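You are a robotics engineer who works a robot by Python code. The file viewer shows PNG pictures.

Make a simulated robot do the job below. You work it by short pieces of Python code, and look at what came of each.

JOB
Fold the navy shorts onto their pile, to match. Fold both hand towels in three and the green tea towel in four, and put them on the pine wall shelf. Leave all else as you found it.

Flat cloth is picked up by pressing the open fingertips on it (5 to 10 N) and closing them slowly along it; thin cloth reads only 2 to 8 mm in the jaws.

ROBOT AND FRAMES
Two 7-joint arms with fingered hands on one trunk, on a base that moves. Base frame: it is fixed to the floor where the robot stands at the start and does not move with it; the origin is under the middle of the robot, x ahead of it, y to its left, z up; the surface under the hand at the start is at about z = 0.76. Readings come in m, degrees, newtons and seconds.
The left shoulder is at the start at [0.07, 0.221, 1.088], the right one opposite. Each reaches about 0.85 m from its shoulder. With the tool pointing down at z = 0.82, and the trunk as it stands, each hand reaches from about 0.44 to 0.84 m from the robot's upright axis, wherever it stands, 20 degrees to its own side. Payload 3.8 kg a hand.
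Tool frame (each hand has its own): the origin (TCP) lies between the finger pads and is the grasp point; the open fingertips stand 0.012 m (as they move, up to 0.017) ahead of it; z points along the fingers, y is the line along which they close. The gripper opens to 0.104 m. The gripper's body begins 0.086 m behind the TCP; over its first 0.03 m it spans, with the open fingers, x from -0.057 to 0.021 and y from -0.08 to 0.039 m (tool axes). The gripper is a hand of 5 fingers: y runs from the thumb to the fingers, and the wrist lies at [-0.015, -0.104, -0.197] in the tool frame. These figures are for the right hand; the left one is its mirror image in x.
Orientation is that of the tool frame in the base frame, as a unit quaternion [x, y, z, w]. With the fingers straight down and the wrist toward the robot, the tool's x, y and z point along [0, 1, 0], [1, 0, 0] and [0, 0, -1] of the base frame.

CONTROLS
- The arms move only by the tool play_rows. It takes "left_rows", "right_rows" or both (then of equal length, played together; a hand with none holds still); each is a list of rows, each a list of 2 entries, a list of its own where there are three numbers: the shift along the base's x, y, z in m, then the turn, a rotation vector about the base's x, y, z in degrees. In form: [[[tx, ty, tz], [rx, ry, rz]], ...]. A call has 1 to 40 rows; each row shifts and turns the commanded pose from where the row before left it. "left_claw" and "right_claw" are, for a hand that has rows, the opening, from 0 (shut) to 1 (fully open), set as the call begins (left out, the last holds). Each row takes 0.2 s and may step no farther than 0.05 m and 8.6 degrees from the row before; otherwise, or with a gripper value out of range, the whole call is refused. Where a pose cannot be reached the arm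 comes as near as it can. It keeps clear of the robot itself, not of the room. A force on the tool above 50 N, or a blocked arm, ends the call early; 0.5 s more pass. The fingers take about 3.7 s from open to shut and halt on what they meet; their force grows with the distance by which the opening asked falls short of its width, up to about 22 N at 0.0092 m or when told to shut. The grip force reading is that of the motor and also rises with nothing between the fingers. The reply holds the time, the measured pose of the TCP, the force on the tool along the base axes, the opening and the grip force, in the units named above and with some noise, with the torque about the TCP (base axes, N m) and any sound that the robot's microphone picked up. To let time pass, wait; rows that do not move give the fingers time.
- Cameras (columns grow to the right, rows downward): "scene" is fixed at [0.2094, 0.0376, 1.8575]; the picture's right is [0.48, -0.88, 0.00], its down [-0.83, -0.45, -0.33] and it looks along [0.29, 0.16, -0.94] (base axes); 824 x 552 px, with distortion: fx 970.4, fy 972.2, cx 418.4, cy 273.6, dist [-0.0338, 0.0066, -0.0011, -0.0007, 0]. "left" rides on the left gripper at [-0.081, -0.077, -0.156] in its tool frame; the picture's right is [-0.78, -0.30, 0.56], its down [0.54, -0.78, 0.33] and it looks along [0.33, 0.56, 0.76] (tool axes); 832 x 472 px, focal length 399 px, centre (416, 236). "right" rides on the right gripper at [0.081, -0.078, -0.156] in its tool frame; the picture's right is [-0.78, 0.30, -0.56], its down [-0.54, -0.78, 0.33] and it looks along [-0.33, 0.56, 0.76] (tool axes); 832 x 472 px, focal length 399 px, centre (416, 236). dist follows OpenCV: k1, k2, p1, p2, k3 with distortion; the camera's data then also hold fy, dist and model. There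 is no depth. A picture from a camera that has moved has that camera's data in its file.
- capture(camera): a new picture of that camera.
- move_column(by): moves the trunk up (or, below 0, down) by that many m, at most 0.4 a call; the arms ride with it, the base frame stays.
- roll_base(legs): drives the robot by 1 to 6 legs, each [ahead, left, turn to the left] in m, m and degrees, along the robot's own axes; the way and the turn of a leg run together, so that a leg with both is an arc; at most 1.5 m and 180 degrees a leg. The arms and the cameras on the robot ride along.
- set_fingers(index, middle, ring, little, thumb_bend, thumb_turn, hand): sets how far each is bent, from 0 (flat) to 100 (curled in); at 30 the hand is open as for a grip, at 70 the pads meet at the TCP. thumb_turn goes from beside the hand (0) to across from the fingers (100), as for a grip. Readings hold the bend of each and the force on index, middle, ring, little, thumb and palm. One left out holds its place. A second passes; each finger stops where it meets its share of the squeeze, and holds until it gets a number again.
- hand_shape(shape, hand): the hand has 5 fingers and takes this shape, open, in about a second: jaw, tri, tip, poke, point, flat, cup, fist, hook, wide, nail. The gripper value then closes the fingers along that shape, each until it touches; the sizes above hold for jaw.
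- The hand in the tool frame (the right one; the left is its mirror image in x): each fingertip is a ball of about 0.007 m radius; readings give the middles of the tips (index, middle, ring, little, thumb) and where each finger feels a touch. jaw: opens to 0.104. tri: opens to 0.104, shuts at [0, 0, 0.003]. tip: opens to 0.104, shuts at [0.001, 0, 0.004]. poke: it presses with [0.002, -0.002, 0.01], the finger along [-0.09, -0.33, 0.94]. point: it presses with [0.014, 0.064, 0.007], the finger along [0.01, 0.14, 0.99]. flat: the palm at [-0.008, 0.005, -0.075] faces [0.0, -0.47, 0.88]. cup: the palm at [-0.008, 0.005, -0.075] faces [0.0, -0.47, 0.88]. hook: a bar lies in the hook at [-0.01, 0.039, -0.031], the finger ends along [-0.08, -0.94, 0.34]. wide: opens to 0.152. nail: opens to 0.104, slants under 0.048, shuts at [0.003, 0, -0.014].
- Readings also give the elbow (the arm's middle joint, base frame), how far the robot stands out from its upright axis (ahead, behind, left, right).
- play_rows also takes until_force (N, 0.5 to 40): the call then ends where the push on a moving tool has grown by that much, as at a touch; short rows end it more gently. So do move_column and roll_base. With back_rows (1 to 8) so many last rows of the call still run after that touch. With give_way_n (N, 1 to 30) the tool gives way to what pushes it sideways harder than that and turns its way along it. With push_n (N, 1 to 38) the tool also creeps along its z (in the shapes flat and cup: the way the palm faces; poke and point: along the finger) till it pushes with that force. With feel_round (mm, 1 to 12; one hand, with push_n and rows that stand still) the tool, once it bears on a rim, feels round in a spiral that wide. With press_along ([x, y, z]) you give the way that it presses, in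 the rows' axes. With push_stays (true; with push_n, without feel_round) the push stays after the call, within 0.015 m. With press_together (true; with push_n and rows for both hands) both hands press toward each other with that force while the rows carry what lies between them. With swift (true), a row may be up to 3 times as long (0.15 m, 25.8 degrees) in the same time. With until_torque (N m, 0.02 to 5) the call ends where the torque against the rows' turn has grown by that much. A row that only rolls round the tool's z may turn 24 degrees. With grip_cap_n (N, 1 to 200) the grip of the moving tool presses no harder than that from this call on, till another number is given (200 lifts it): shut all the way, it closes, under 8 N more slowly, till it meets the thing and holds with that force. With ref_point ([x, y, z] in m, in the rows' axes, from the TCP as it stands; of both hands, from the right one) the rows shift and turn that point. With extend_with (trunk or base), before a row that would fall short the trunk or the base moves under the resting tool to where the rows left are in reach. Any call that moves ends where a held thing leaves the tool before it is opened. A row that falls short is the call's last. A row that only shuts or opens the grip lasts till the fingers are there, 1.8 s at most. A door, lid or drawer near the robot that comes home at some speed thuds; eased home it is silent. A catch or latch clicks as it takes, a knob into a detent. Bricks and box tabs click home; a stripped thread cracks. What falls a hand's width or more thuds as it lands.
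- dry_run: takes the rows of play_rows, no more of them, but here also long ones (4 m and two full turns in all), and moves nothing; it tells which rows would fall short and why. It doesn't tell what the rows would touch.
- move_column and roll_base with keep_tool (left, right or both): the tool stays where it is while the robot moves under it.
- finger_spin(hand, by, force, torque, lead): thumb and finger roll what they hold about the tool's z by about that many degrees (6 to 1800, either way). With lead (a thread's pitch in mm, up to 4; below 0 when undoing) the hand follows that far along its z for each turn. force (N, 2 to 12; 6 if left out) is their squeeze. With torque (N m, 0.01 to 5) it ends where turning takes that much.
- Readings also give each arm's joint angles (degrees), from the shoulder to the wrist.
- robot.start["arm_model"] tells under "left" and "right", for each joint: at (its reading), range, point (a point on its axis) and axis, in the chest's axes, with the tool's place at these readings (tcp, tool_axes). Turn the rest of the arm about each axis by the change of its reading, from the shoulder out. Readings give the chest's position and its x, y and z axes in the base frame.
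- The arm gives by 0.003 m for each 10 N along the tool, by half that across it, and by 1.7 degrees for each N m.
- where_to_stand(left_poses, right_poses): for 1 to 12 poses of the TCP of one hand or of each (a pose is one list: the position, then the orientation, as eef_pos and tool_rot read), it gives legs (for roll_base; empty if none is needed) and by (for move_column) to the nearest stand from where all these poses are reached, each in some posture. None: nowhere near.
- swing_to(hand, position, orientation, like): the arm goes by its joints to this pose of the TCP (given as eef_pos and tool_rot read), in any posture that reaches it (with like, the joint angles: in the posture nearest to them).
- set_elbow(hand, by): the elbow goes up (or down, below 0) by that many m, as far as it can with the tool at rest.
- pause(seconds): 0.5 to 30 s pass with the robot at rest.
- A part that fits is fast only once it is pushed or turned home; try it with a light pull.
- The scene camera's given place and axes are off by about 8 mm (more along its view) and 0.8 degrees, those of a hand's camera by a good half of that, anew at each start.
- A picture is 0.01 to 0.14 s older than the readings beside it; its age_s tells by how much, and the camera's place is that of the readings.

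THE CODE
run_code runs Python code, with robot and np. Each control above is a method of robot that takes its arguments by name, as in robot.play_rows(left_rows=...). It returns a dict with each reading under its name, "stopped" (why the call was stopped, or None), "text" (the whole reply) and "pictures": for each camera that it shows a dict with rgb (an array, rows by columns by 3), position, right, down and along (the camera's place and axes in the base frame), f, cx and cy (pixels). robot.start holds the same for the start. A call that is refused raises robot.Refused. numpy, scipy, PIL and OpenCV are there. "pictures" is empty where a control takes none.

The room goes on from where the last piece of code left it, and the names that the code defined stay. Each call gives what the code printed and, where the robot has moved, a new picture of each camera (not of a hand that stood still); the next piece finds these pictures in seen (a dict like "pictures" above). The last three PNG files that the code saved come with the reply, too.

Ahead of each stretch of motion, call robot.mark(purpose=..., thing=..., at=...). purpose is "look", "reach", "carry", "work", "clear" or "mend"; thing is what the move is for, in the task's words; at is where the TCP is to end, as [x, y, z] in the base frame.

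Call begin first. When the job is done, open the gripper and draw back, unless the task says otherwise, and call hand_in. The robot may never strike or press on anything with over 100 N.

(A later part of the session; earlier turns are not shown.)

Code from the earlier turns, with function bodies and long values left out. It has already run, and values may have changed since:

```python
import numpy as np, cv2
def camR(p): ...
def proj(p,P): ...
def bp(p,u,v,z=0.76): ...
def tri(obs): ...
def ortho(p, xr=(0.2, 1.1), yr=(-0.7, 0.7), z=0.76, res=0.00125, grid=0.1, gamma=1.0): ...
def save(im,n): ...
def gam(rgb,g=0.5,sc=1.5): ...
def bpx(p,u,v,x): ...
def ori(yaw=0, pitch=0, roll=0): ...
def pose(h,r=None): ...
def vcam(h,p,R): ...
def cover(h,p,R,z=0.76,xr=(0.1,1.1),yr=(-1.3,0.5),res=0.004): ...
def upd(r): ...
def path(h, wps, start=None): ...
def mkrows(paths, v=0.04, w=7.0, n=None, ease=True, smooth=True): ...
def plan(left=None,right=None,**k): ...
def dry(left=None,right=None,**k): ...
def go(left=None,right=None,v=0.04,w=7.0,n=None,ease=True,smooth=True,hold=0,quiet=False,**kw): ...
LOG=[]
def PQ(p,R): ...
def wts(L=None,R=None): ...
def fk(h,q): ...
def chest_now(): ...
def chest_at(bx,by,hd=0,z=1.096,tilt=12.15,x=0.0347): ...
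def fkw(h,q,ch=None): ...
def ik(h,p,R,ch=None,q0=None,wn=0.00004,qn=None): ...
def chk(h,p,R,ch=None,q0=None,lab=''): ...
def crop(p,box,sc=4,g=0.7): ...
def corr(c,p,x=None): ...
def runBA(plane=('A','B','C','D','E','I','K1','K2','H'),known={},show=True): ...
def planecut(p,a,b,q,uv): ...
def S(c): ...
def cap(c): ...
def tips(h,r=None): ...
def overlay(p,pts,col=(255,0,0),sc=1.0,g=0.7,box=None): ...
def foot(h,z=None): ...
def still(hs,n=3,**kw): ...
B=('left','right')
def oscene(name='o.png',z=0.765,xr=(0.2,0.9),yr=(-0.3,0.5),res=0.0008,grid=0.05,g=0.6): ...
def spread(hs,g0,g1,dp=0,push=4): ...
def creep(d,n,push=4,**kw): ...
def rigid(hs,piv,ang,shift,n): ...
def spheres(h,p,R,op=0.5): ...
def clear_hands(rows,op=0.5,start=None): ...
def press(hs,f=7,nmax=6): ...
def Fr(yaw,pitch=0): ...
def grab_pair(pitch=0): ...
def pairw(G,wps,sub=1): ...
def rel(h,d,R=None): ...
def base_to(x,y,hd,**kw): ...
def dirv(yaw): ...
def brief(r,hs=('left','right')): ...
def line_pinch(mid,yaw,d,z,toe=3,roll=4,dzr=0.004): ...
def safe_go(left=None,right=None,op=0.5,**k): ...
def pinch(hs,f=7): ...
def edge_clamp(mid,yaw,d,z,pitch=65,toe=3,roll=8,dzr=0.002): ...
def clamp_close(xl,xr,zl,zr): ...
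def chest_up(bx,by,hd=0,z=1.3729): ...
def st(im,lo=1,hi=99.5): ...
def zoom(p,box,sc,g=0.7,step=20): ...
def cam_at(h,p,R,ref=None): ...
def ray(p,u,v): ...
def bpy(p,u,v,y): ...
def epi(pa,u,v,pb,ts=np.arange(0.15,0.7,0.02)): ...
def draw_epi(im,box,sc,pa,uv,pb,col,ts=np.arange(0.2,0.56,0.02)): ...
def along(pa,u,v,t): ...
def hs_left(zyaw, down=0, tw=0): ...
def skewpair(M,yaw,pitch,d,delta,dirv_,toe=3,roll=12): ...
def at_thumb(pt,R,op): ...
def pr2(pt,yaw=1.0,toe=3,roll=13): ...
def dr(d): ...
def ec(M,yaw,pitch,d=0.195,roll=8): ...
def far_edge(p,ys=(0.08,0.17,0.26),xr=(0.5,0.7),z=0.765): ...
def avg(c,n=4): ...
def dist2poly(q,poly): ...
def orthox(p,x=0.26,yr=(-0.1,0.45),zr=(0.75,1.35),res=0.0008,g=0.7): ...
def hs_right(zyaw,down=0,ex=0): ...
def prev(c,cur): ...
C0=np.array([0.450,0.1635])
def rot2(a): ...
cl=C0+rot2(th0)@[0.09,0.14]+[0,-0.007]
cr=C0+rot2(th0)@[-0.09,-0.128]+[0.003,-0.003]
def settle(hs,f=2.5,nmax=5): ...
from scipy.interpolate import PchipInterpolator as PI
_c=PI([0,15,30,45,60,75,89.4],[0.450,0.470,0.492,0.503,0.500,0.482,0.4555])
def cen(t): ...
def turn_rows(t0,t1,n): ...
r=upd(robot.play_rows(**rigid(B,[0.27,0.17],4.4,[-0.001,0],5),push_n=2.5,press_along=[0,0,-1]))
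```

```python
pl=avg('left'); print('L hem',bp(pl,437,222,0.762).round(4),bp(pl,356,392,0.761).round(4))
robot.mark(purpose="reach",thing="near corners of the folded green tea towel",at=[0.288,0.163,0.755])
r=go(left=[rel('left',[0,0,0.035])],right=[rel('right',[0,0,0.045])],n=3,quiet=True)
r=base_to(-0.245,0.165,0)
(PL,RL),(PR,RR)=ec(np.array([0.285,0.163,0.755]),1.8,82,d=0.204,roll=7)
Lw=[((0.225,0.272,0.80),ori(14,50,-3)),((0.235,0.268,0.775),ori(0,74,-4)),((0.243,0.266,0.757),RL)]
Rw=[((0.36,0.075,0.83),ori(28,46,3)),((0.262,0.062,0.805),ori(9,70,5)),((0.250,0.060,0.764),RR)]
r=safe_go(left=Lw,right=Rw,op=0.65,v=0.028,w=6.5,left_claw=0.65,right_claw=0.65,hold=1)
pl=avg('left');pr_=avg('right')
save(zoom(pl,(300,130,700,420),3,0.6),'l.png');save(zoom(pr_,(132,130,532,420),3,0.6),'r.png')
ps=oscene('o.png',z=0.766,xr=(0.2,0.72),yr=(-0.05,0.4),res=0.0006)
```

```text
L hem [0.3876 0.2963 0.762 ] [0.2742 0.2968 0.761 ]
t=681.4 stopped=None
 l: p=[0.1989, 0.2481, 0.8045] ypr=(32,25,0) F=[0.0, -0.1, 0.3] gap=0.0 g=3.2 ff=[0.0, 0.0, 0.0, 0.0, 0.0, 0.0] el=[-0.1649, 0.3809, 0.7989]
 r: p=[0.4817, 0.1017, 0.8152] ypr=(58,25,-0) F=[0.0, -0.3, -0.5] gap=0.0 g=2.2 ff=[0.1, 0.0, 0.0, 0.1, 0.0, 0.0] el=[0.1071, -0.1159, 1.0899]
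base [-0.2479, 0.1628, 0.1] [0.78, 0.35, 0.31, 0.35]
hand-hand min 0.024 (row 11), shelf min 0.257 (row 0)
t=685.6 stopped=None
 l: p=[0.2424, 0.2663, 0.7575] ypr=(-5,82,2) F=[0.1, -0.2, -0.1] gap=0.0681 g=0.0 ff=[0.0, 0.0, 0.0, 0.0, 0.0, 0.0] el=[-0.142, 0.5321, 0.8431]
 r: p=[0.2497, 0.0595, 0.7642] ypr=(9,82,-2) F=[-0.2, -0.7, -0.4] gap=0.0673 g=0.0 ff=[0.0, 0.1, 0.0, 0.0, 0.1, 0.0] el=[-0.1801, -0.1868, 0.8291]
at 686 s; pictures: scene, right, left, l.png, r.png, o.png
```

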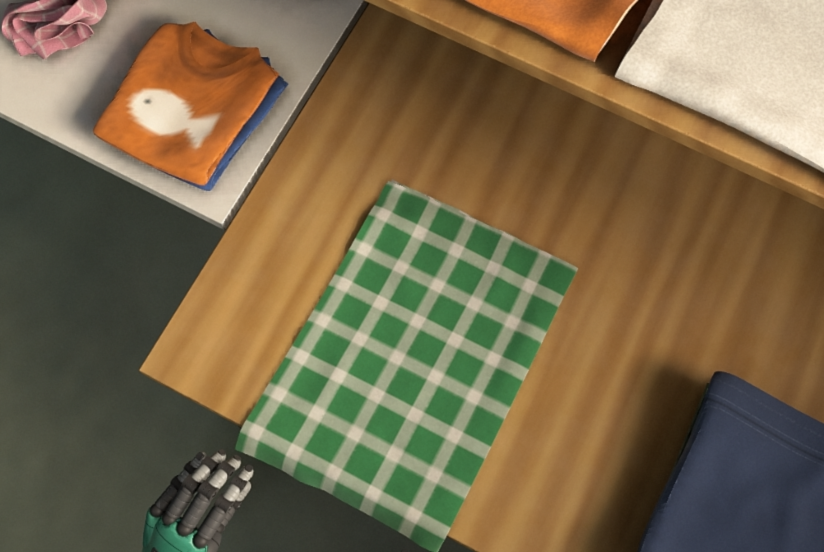

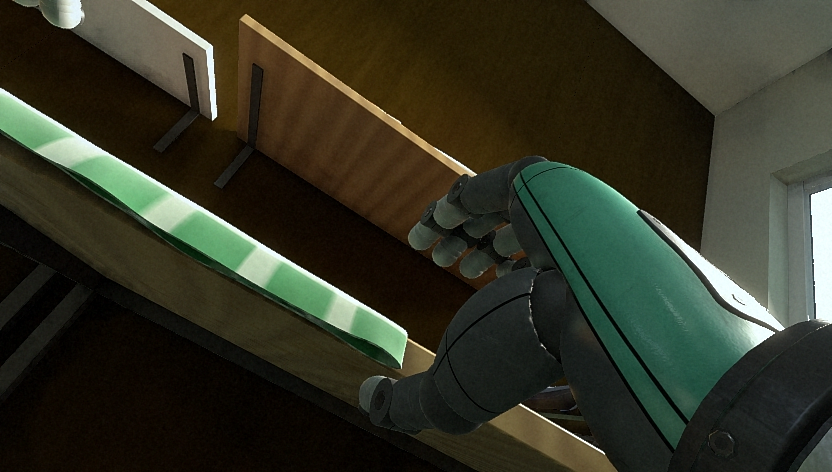

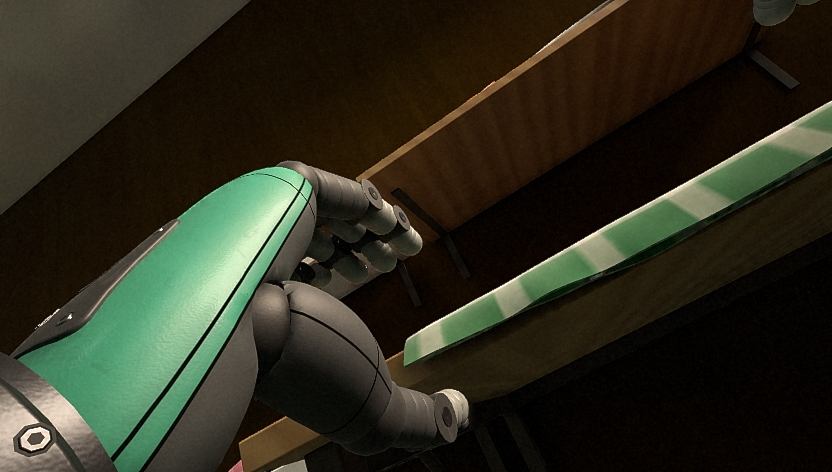

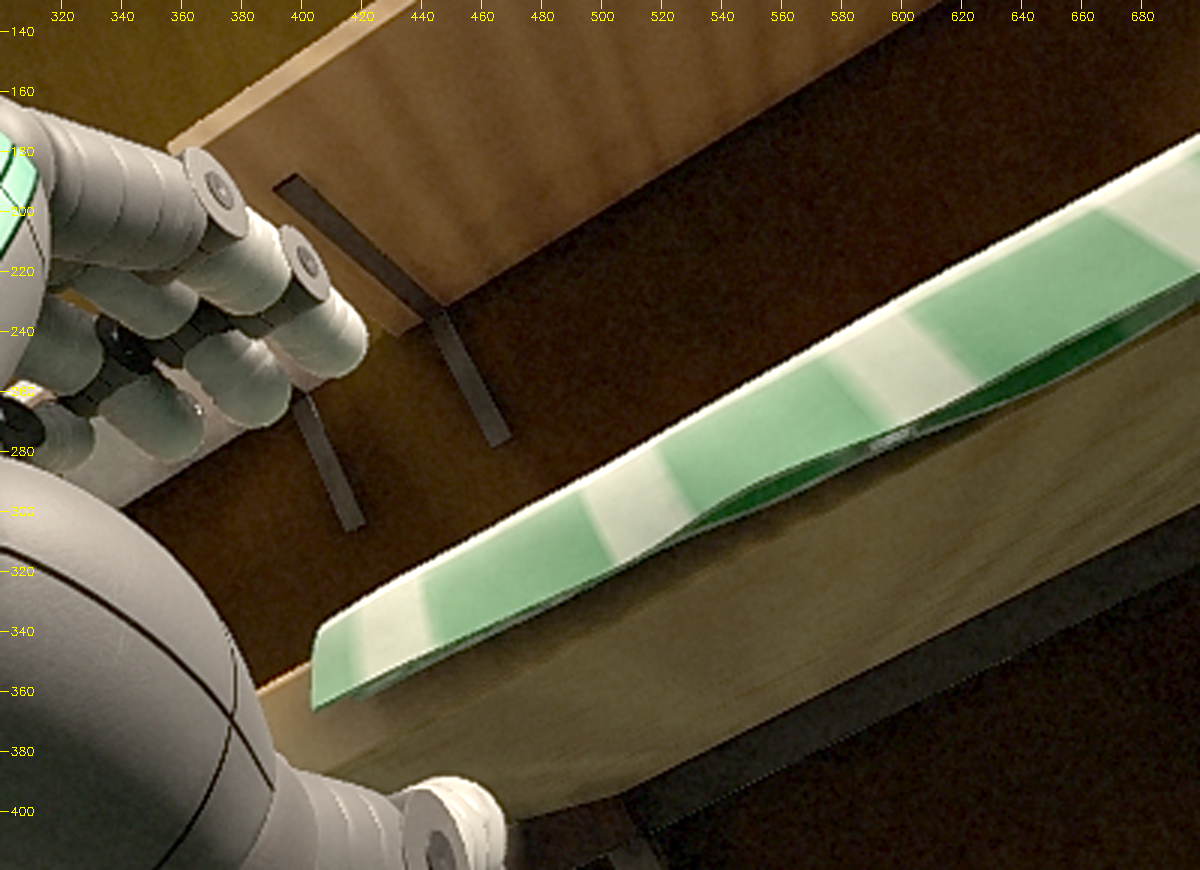

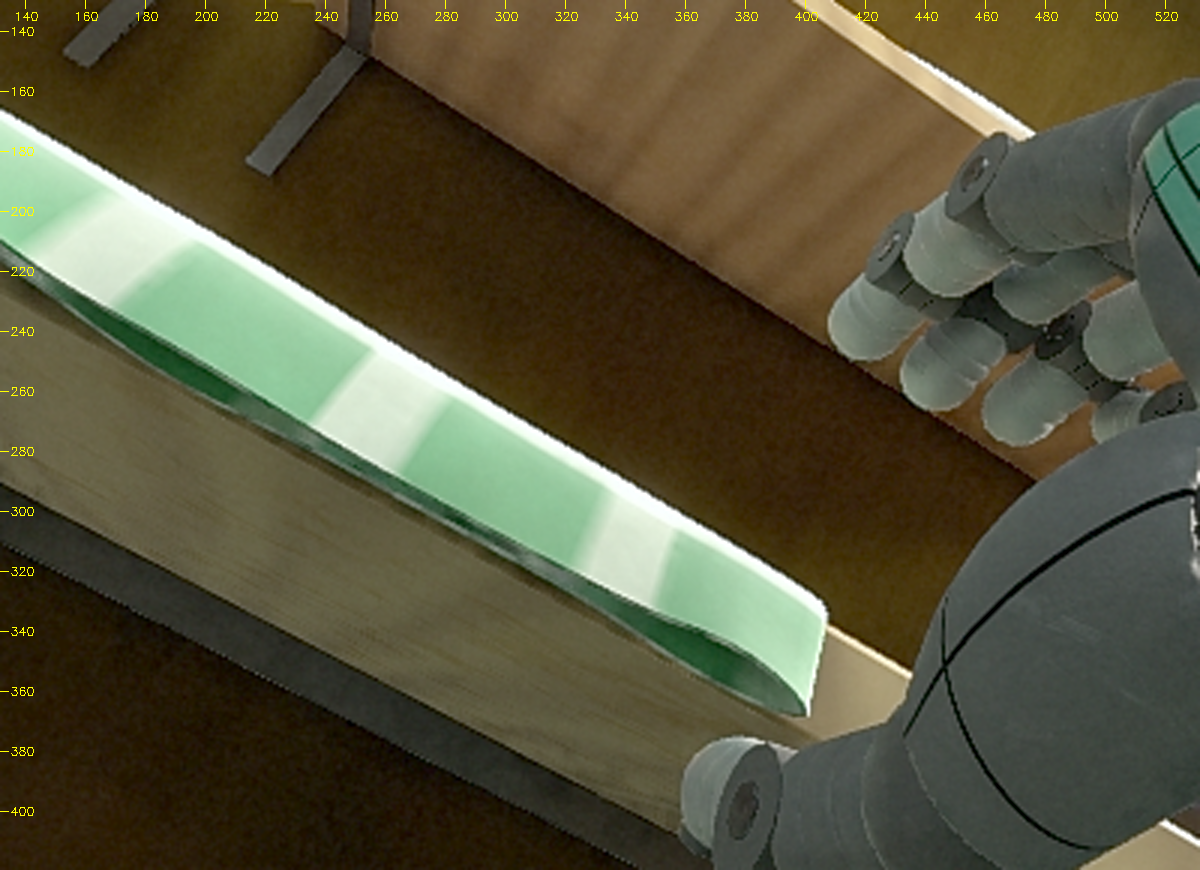

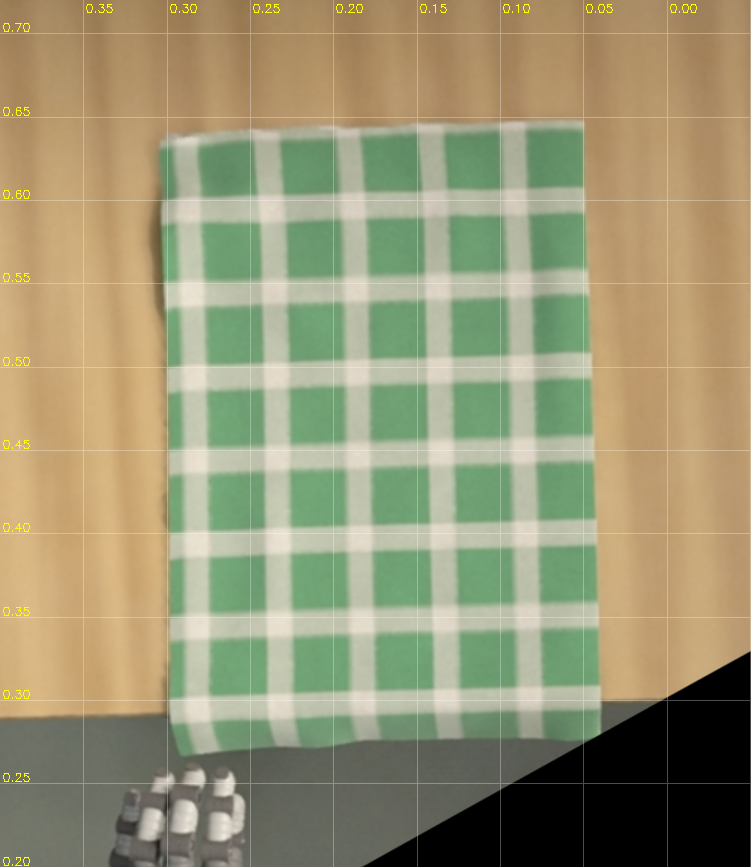

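```python
print([bpx(pr_,400,368,x).round(4) for x in (0.277,0.281)],[bpx(pl,404,366,x).round(4) for x in (0.270,0.274)])
r=safe_go(left=[((0.265,0.2675,0.752),RL),((0.286,0.2685,0.752),RL)],right=[((0.272,0.0605,0.756),RR),((0.2925,0.061,0.755),RR)],op=0.65,v=0.014)
r=clamp_close(0.282,0.2885,0.766,0.769)
r=still(B,3)
pl=avg('left');pr_=avg('right')
save(zoom(pl,(300,180,620,472),3.5,0.6),'l.png');save(zoom(pr_,(212,180,532,472),3.5,0.6),'r.png')
```

```text
[array([0.277 , 0.0447, 0.7381]), array([0.281 , 0.0434, 0.7387])] [array([0.27  , 0.2951, 0.7462]), array([0.274 , 0.297 , 0.7471])]
hand-hand min 0.032 (row 0), shelf min 0.467 (row 4)
t=687.0 stopped=None
 l: p=[0.286, 0.2676, 0.7522] ypr=(-6,82,2) F=[0.3, -0.1, -0.3] gap=0.0681 g=0.0 ff=[0.0, 0.0, 0.0, 0.0, 0.0, 0.1] el=[-0.1169, 0.517, 0.84]
 r: p=[0.2924, 0.0616, 0.7555] ypr=(9,82,-2) F=[-0.5, -0.2, -0.2] gap=0.0673 g=0.1 ff=[0.0, 0.0, 0.0, 0.1, 0.0, 0.0] el=[-0.147, -0.1721, 0.8241]
t=690.1 stopped=None
 l: p=[0.2818, 0.2679, 0.7665] ypr=(-6,82,2) F=[-0.1, -0.4, 2.4] gap=0.0 g=21.7 ff=[0.0, 0.0, 0.1, 0.0, 0.1, 0.0] el=[-0.1209, 0.5249, 0.8431]
 r: p=[0.2884, 0.0616, 0.769] ypr=(9,82,-2) F=[-0.9, -0.9, 1.9] gap=0.0 g=22.0 ff=[0.0, 0.1, 0.1, 0.0, 0.0, 0.0] el=[-0.152, -0.177, 0.8261]
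t=691.0 stopped=None
 l: p=[0.2819, 0.2684, 0.7666] ypr=(-6,82,2) F=[-0.1, 0.0, 2.4] gap=0.0 g=21.9 ff=[0.0, 0.1, 0.1, 0.0, 0.1, 0.0] el=[-0.1209, 0.5249, 0.8431]
 r: p=[0.2883, 0.0621, 0.7697] ypr=(9,82,-2) F=[-0.1, 0.1, 2.4] gap=0.0 g=22.0 ff=[0.0, 0.0, 0.0, 0.1, 0.1, 0.0] el=[-0.152, -0.178, 0.8261]
at 691 s; pictures: scene, right, left, l.png, r.png
```

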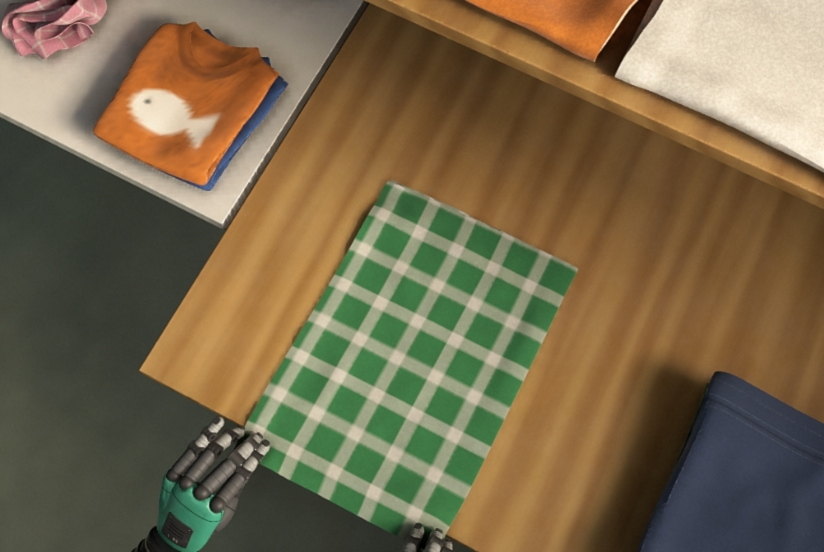

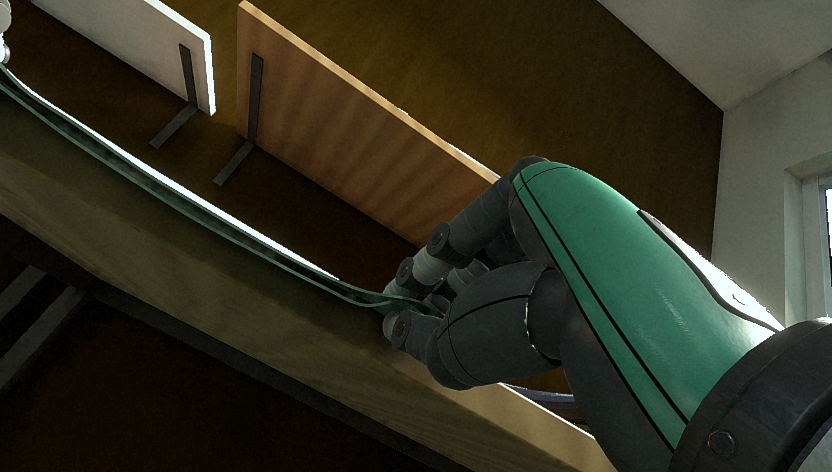

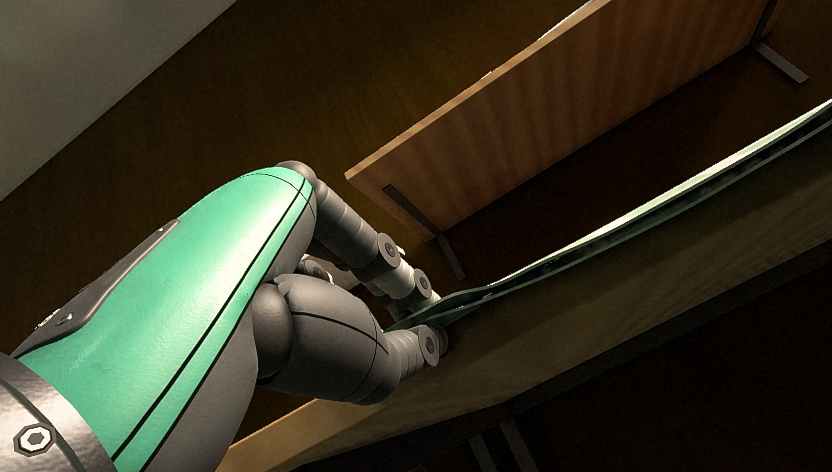

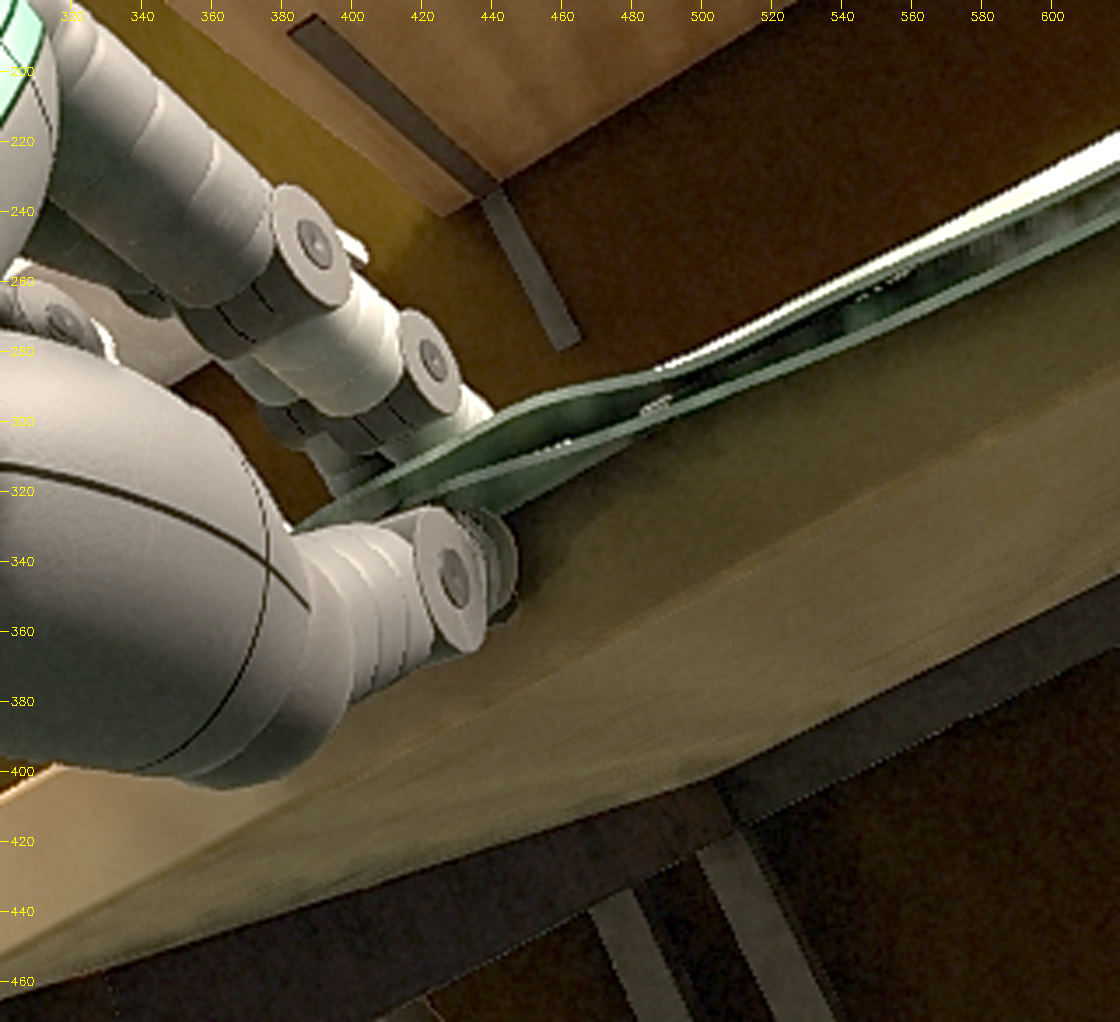

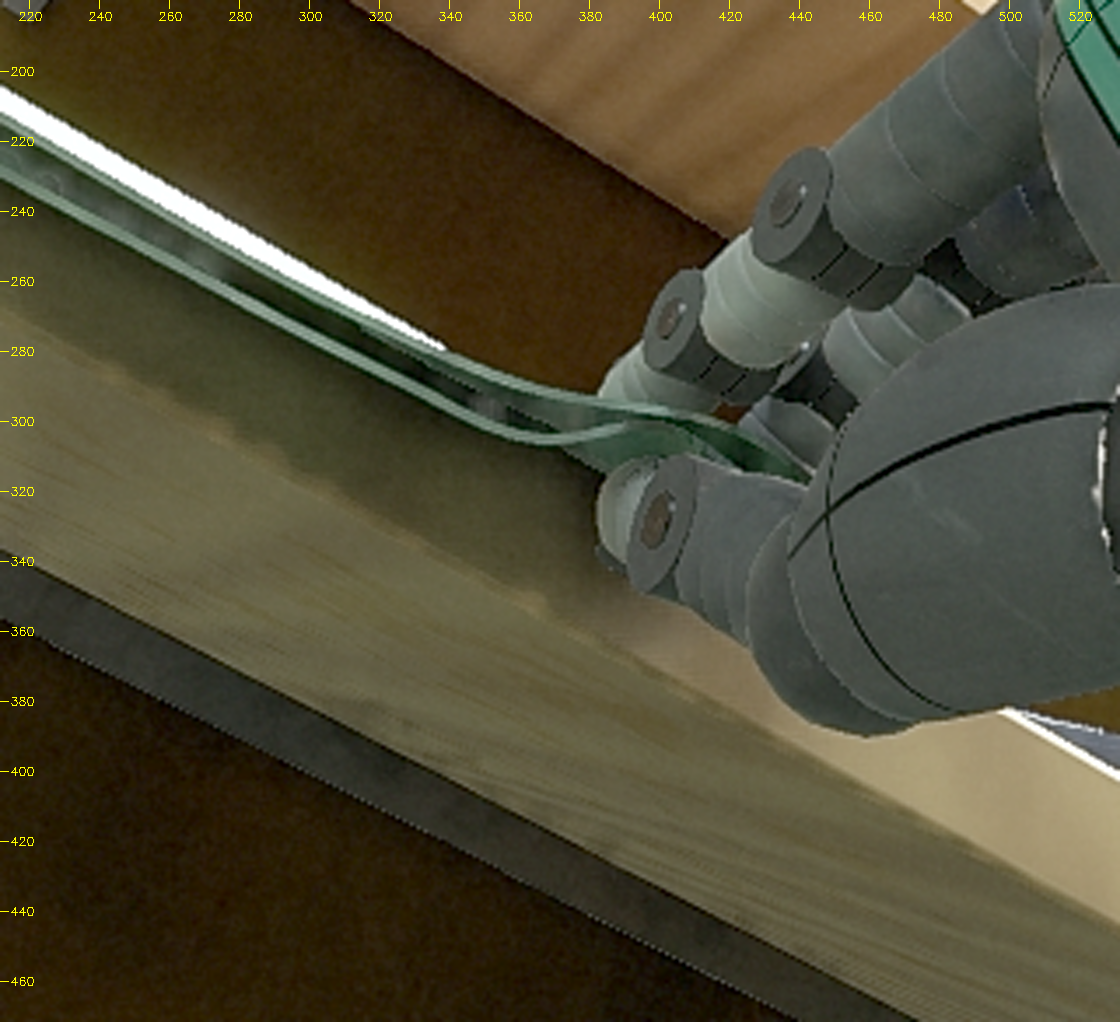

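```python
G=grab_pair(82)
cands=[p for k,p in LOG if k=='left' and abs(p['position'][2]-1.36)<0.03 and abs(p['position'][0]-0.17)<0.03]
p_=cands[-1]; print(np.round(p_['position'],3))
for uv in ((252,93),(300,5),(598,350),(548,238)): print(uv,bp(p_,*uv,1.162).round(3))
def reach(bx,by,hd,M,pitch,z=1.3729):
    ch=chest_up(bx,by,hd,z); L,Rr=pairw(G,[(M,1.8,pitch)]); o=[]
    for h,w in (('left',L[0]),('right',Rr[0])):
        q,e,a,J=ik(h,w[0],w[1],ch); o.append('%s e%.3f a%.1f wr-sh %.3f'%(h[0],e,a,np.linalg.norm(J[5]-J[1])))
    return o
for b in ((0.04,-0.05,0),(0.04,-0.05,-12),(0.05,-0.08,-12),(0.05,-0.08,-20)):
    print(b)
    for M,pt in (((0.82,-0.31,1.19),5),((0.82,-0.31,1.19),30),((0.77,-0.31,1.19),5),((0.84,-0.31,1.53),70),((0.84,-0.31,1.34),70)):
        print('  ',M,pt,reach(*b,M,pt))
```

```text
pair [0.285 0.165 0.768] 1.8 0.2064
[0.173 0.434 1.373]
(252, 93) [0.604 0.411 1.162]
(300, 5) [1.016 0.416 1.162]
(598, 350) [ 0.647 -0.443  1.162]
(548, 238) [ 1.079 -0.506  1.162]
(0.04, -0.05, 0)
   (0.82, -0.31, 1.19) 5 ['l e0.056 a17.7 wr-sh 0.623', 'r e0.025 a11.0 wr-sh 0.623']
   (0.82, -0.31, 1.19) 30 ['l e0.038 a7.6 wr-sh 0.623', 'r e0.001 a0.3 wr-sh 0.623']
   (0.77, -0.31, 1.19) 5 ['l e0.028 a10.9 wr-sh 0.623', 'r e0.005 a2.4 wr-sh 0.623']
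   (0.84, -0.31, 1.53) 70 ['l e0.044 a5.7 wr-sh 0.623', 'r e0.000 a0.1 wr-sh 0.622']
   (0.84, -0.31, 1.34) 70 ['l e0.034 a5.7 wr-sh 0.623', 'r e0.000 a0.0 wr-sh 0.613']
(0.04, -0.05, -12)
   (0.82, -0.31, 1.19) 5 ['l e0.028 a10.9 wr-sh 0.623', 'r e0.049 a18.5 wr-sh 0.623']
   (0.82, -0.31, 1.19) 30 ['l e0.005 a1.4 wr-sh 0.623', 'r e0.028 a8.0 wr-sh 0.623']
   (0.77, -0.31, 1.19) 5 ['l e0.007 a3.2 wr-sh 0.623', 'r e0.024 a10.5 wr-sh 0.623']
   (0.84, -0.31, 1.53) 70 ['l e0.007 a1.3 wr-sh 0.623', 'r e0.032 a6.8 wr-sh 0.623']
   (0.84, -0.31, 1.34) 70 ['l e0.000 a0.0 wr-sh 0.622', 'r e0.023 a5.8 wr-sh 0.623']
(0.05, -0.08, -12)
   (0.82, -0.31, 1.19) 5 ['l e0.017 a7.0 wr-sh 0.623', 'r e0.040 a15.7 wr-sh 0.623']
   (0.82, -0.31, 1.19) 30 ['l e0.000 a0.0 wr-sh 0.607', 'r e0.017 a5.0 wr-sh 0.623']
   (0.77, -0.31, 1.19) 5 ['l e0.000 a0.0 wr-sh 0.617', 'r e0.016 a7.4 wr-sh 0.623']
   (0.84, -0.31, 1.53) 70 ['l e0.000 a0.0 wr-sh 0.608', 'r e0.019 a4.2 wr-sh 0.623']
   (0.84, -0.31, 1.34) 70 ['l e0.000 a0.0 wr-sh 0.598', 'r e0.011 a2.9 wr-sh 0.623']
(0.05, -0.08, -20)
   (0.82, -0.31, 1.19) 5 ['l e0.003 a1.4 wr-sh 0.623', 'r e0.059 a20.5 wr-sh 0.623']
   (0.82, -0.31, 1.19) 30 ['l e0.000 a0.0 wr-sh 0.577', 'r e0.039 a9.7 wr-sh 0.623']
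   (0.77, -0.31, 1.19) 5 ['l e0.000 a0.0 wr-sh 0.586', 'r e0.030 a12.8 wr-sh 0.623']
   (0.84, -0.31, 1.53) 70 ['l e0.000 a0.0 wr-sh 0.578', 'r e0.044 a7.9 wr-sh 0.623']
   (0.84, -0.31, 1.34) 70 ['l e0.000 a0.0 wr-sh 0.568', 'r e0.034 a7.3 wr-sh 0.623']
at 691 s; pictures: none, as the robot has not moved
```

```python
robot.mark(purpose="work",thing="green tea towel: second fold",at=[0.285,0.165,0.985])
W=[((0.285,0.165,0.81),1.8,76),((0.286,0.165,0.90),1.8,55,0.0),((0.287,0.165,0.985),1.8,38,0.0)]
L,Rr=pairw(G,W); r=safe_go(left=L,right=Rr,op=0,v=0.018,w=5,hold=2)
ps=oscene('o.png',z=0.766,xr=(0.2,0.6),yr=(-0.05,0.4),res=0.0005)
```

```text
hand-hand min 0.034 (row 4), shelf min 0.332 (row 13)
t=694.4 stopped=None
 l: p=[0.2831, 0.2679, 0.9828] ypr=(-5,38,-4) F=[0.3, -0.2, 0.2] gap=0.0 g=21.9 ff=[0.1, 0.1, 0.0, 0.0, 0.0, 0.0] el=[-0.043, 0.5642, 0.908]
 r: p=[0.292, 0.0612, 0.9853] ypr=(8,38,4) F=[-0.2, -0.3, -0.6] gap=0.0 g=21.9 ff=[0.0, 0.1, 0.1, 0.1, 0.0, 0.0] el=[-0.055, -0.2009, 0.869]
at 695 s; pictures: scene, right, left, o.png
```

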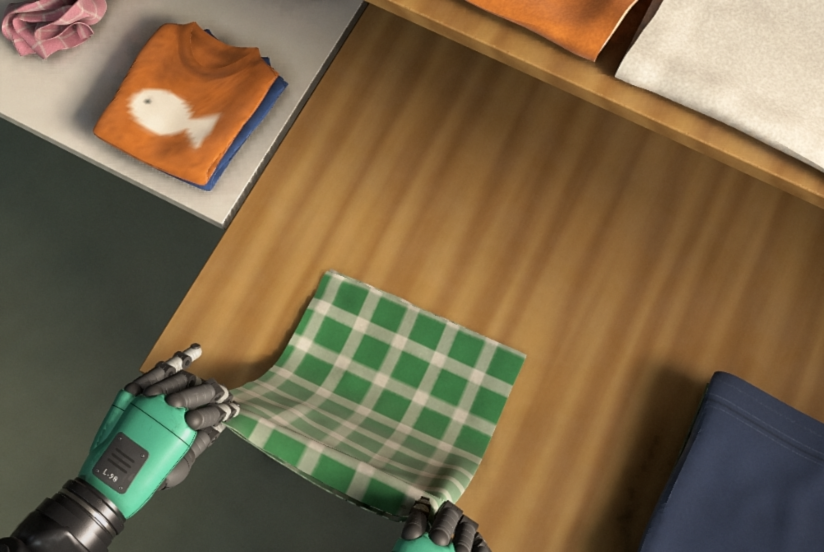

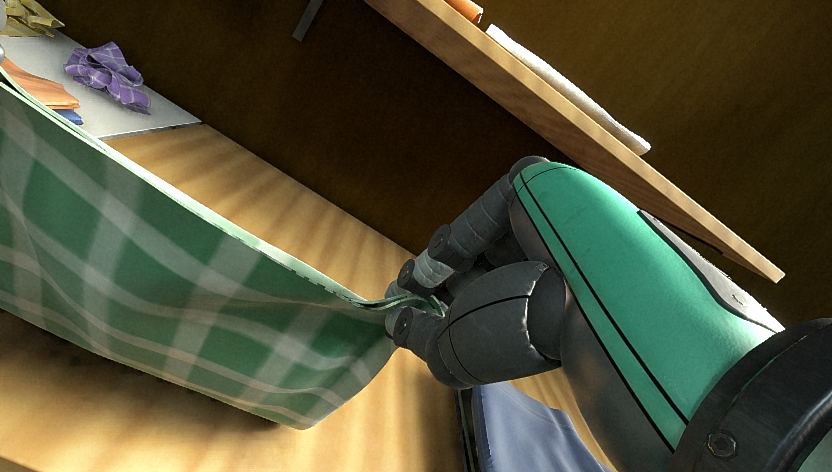

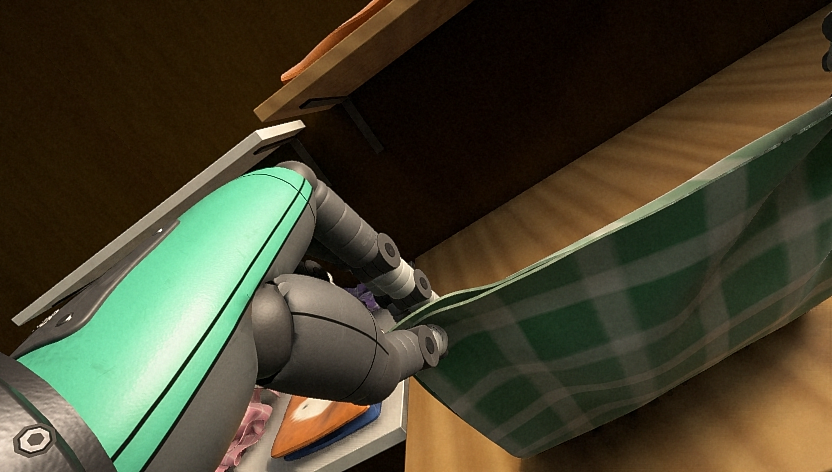

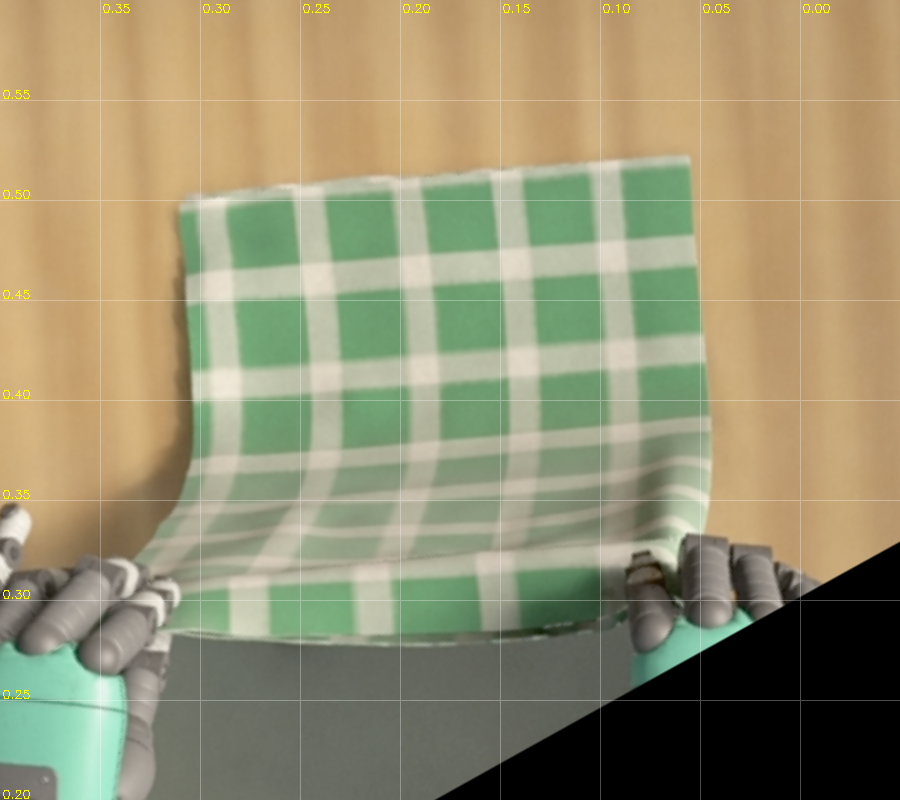

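```python
W=[((0.278,0.166,1.03),-0.6,38,0.003)]
L,Rr=pairw(G,W); r=safe_go(left=L,right=Rr,op=0,v=0.014,w=5,hold=1)
ps=oscene('o.png',z=0.766,xr=(0.2,0.6),yr=(-0.05,0.4),res=0.0005)
```

```text
hand-hand min 0.034 (row 0), shelf min 0.332 (row 0)
t=696.3 stopped=None
 l: p=[0.2774, 0.2707, 1.0289] ypr=(-7,38,-4) F=[0.0, -1.4, -0.4] gap=0.0 g=22.1 ff=[0.0, 0.0, 0.0, 0.0, 0.0, 0.0] el=[-0.022, 0.565, 0.9267]
 r: p=[0.2769, 0.0616, 1.0306] ypr=(6,38,4) F=[-0.5, 1.0, -0.8] gap=0.0 g=21.8 ff=[0.0, 0.1, 0.0, 0.1, 0.0, 0.1] el=[-0.0221, -0.1851, 0.8812]
at 697 s; pictures: scene, right, left, o.png
```

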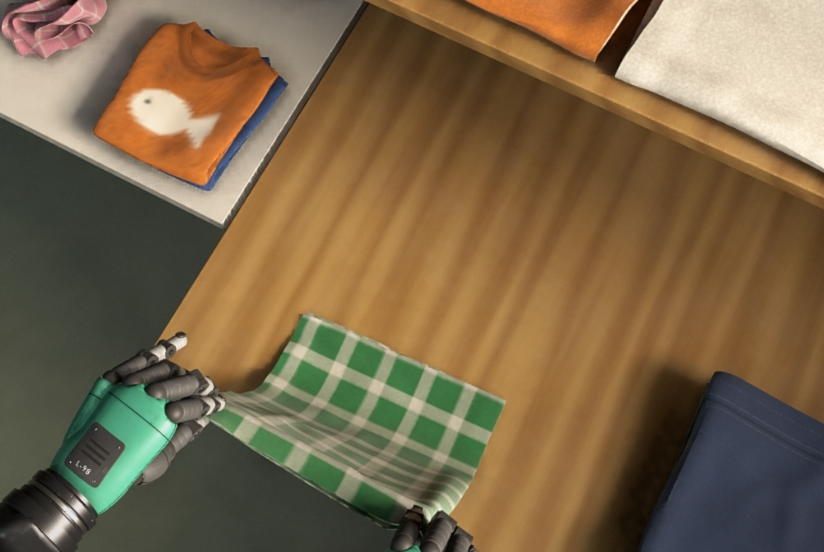

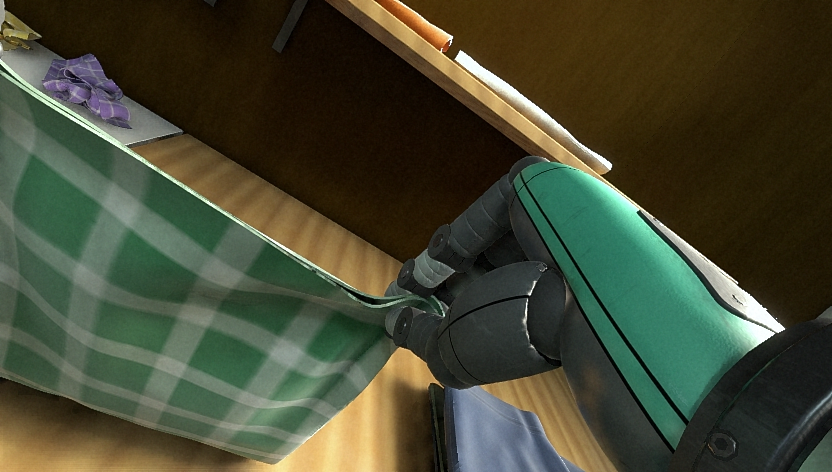

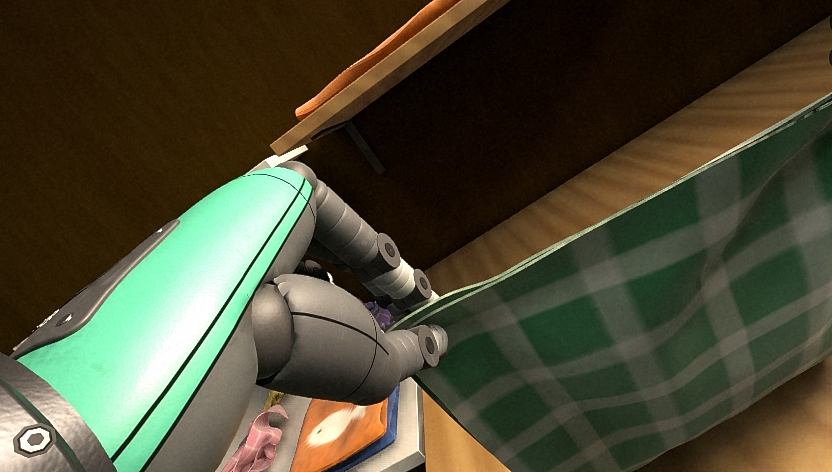

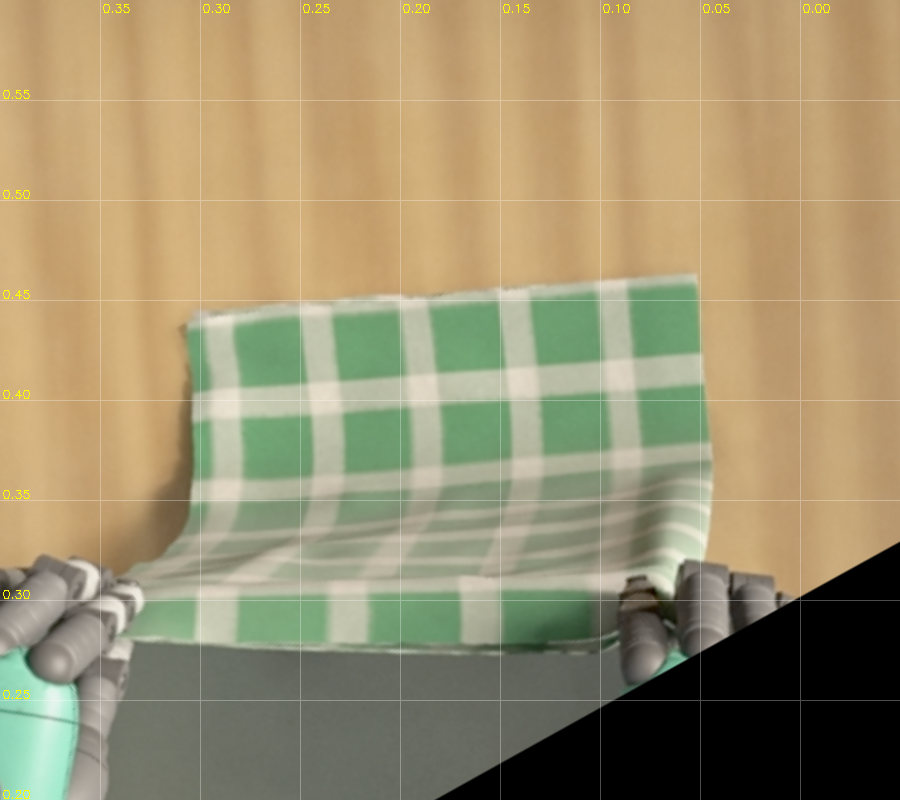

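```python
robot.mark(purpose="work",thing="green tea towel: second fold",at=[0.427,0.1745,0.79])
W=[((0.273,0.165,0.97),2.0,36,0.002),((0.270,0.164,0.917),4.0,33,0.001)]
L,Rr=pairw(G,W); r=safe_go(left=L,right=Rr,op=0,v=0.016,w=4)
W=[((0.308,0.166,0.908),4.1,29,0.001),((0.353,0.169,0.886),4.2,22,0.001),((0.392,0.172,0.853),4.2,14,0.001),((0.413,0.1735,0.822),4.2,8,0.0)]
L,Rr=pairw(G,W); r=safe_go(left=L,right=Rr,op=0,v=0.015,w=4,hold=1)
ps=oscene('o.png',z=0.768,xr=(0.2,0.6),yr=(-0.05,0.4),res=0.0005)
```

```text
hand-hand min 0.035 (row 8), shelf min 0.338 (row 0)
t=699.6 stopped=None
 l: p=[0.2618, 0.2672, 0.9162] ypr=(-3,33,-5) F=[0.0, -0.4, 0.2] gap=0.0 g=22.2 ff=[0.0, 0.0, 0.0, 0.0, 0.0, 0.0] el=[-0.0711, 0.5689, 0.8949]
 r: p=[0.279, 0.0602, 0.9186] ypr=(10,33,5) F=[-0.5, -0.3, -0.8] gap=0.0 g=22.2 ff=[0.1, 0.0, 0.1, 0.0, 0.0, 0.0] el=[-0.0931, -0.2172, 0.862]
hand-hand min 0.034 (row 12), shelf min 0.279 (row 9)
t=703.1 stopped=None
 l: p=[0.4036, 0.2755, 0.8214] ypr=(0,8,-7) F=[0.1, -3.0, 0.1] gap=0.0 g=21.5 ff=[0.1, 0.0, 0.0, 0.0, 0.0, 0.0] el=[0.016, 0.498, 0.9082]
 r: p=[0.4221, 0.0713, 0.8218] ypr=(8,8,7) F=[-0.6, 2.1, -0.1] gap=0.0 g=22.1 ff=[0.0, 0.0, 0.1, 0.1, 0.0, 0.0] el=[0.0239, -0.1381, 0.8981]
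at 704 s; pictures: scene, right, left, o.png
```

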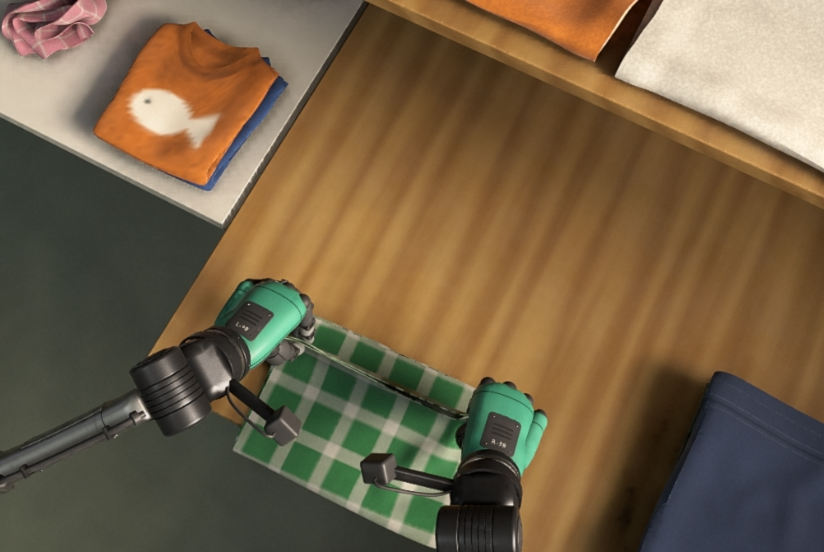

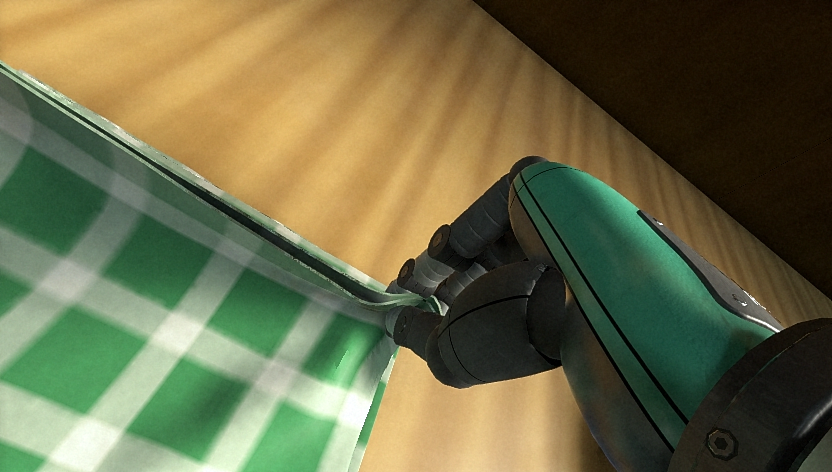

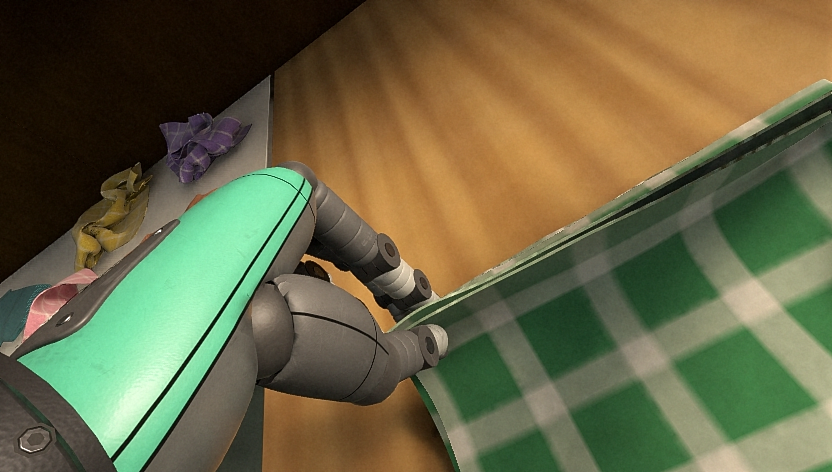

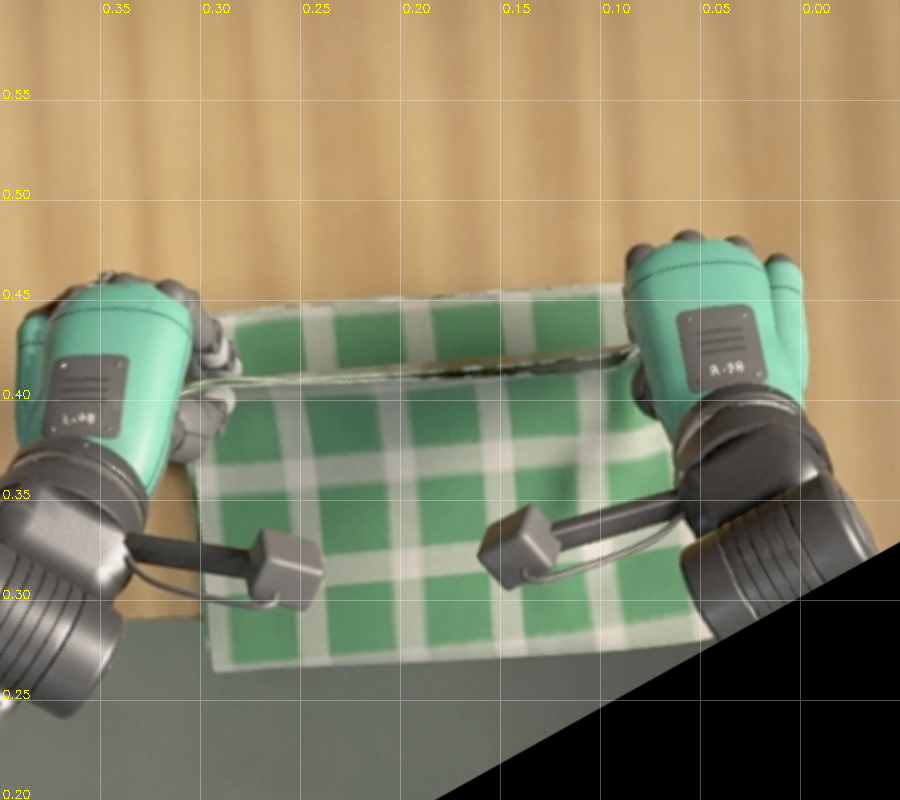

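```python
L,Rr=pairw(G,[((0.4215,0.1735,0.805),4.1,5,-0.002),((0.427,0.1735,0.790),4.0,3,-0.003)]); r=safe_go(left=L,right=Rr,op=0,v=0.010,w=3,hold=1)
robot.mark(purpose="clear",thing="green tea towel",at=[0.427,0.1735,0.845])
r=still(B,5,left_claw=0.3,right_claw=0.3)
r=go(left=[rel('left',[0,0,0.055])],right=[rel('right',[0,0,0.055])],v=0.014)
ps=oscene('o.png',z=0.77,xr=(0.2,0.6),yr=(-0.05,0.4),res=0.0005)
```

```text
hand-hand min 0.031 (row 4), shelf min 0.287 (row 4)
t=705.7 stopped=None
 l: p=[0.4183, 0.2753, 0.7899] ypr=(1,3,-7) F=[0.1, -3.0, 0.0] gap=0.0 g=22.6 ff=[0.1, 0.1, 0.0, 0.0, 0.0, 0.0] el=[0.028, 0.481, 0.9111]
 r: p=[0.4355, 0.0721, 0.7907] ypr=(8,4,7) F=[-0.6, 2.3, 0.0] gap=0.0 g=22.0 ff=[0.1, 0.0, 0.0, 0.0, 0.0, 0.1] el=[0.036, -0.121, 0.906]
t=708.1 stopped=None
 l: p=[0.4184, 0.2763, 0.7893] ypr=(1,3,-7) F=[0.1, -0.5, 0.1] gap=0.032 g=0.1 ff=[0.0, 0.0, 0.0, 0.0, 0.0, 0.0] el=[0.028, 0.481, 0.9111]
 r: p=[0.4356, 0.0716, 0.7906] ypr=(8,4,7) F=[-0.3, -0.4, -0.4] gap=0.0328 g=0.0 ff=[0.0, 0.0, 0.0, 0.1, 0.0, 0.0] el=[0.0361, -0.1221, 0.9049]
t=709.4 stopped=None
 l: p=[0.4188, 0.2759, 0.8446] ypr=(1,3,-7) F=[-0.1, -0.7, 0.0] gap=0.032 g=0.1 ff=[0.0, 0.0, 0.0, 0.0, 0.0, 0.1] el=[0.041, 0.4839, 0.9301]
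 r: p=[0.4354, 0.0713, 0.8456] ypr=(8,4,7) F=[-0.6, -0.3, -0.9] gap=0.0328 g=0.1 ff=[0.0, 0.0, 0.0, 0.0, 0.0, 0.0] el=[0.05, -0.126, 0.9241]
at 709 s; pictures: scene, right, left, o.png
```

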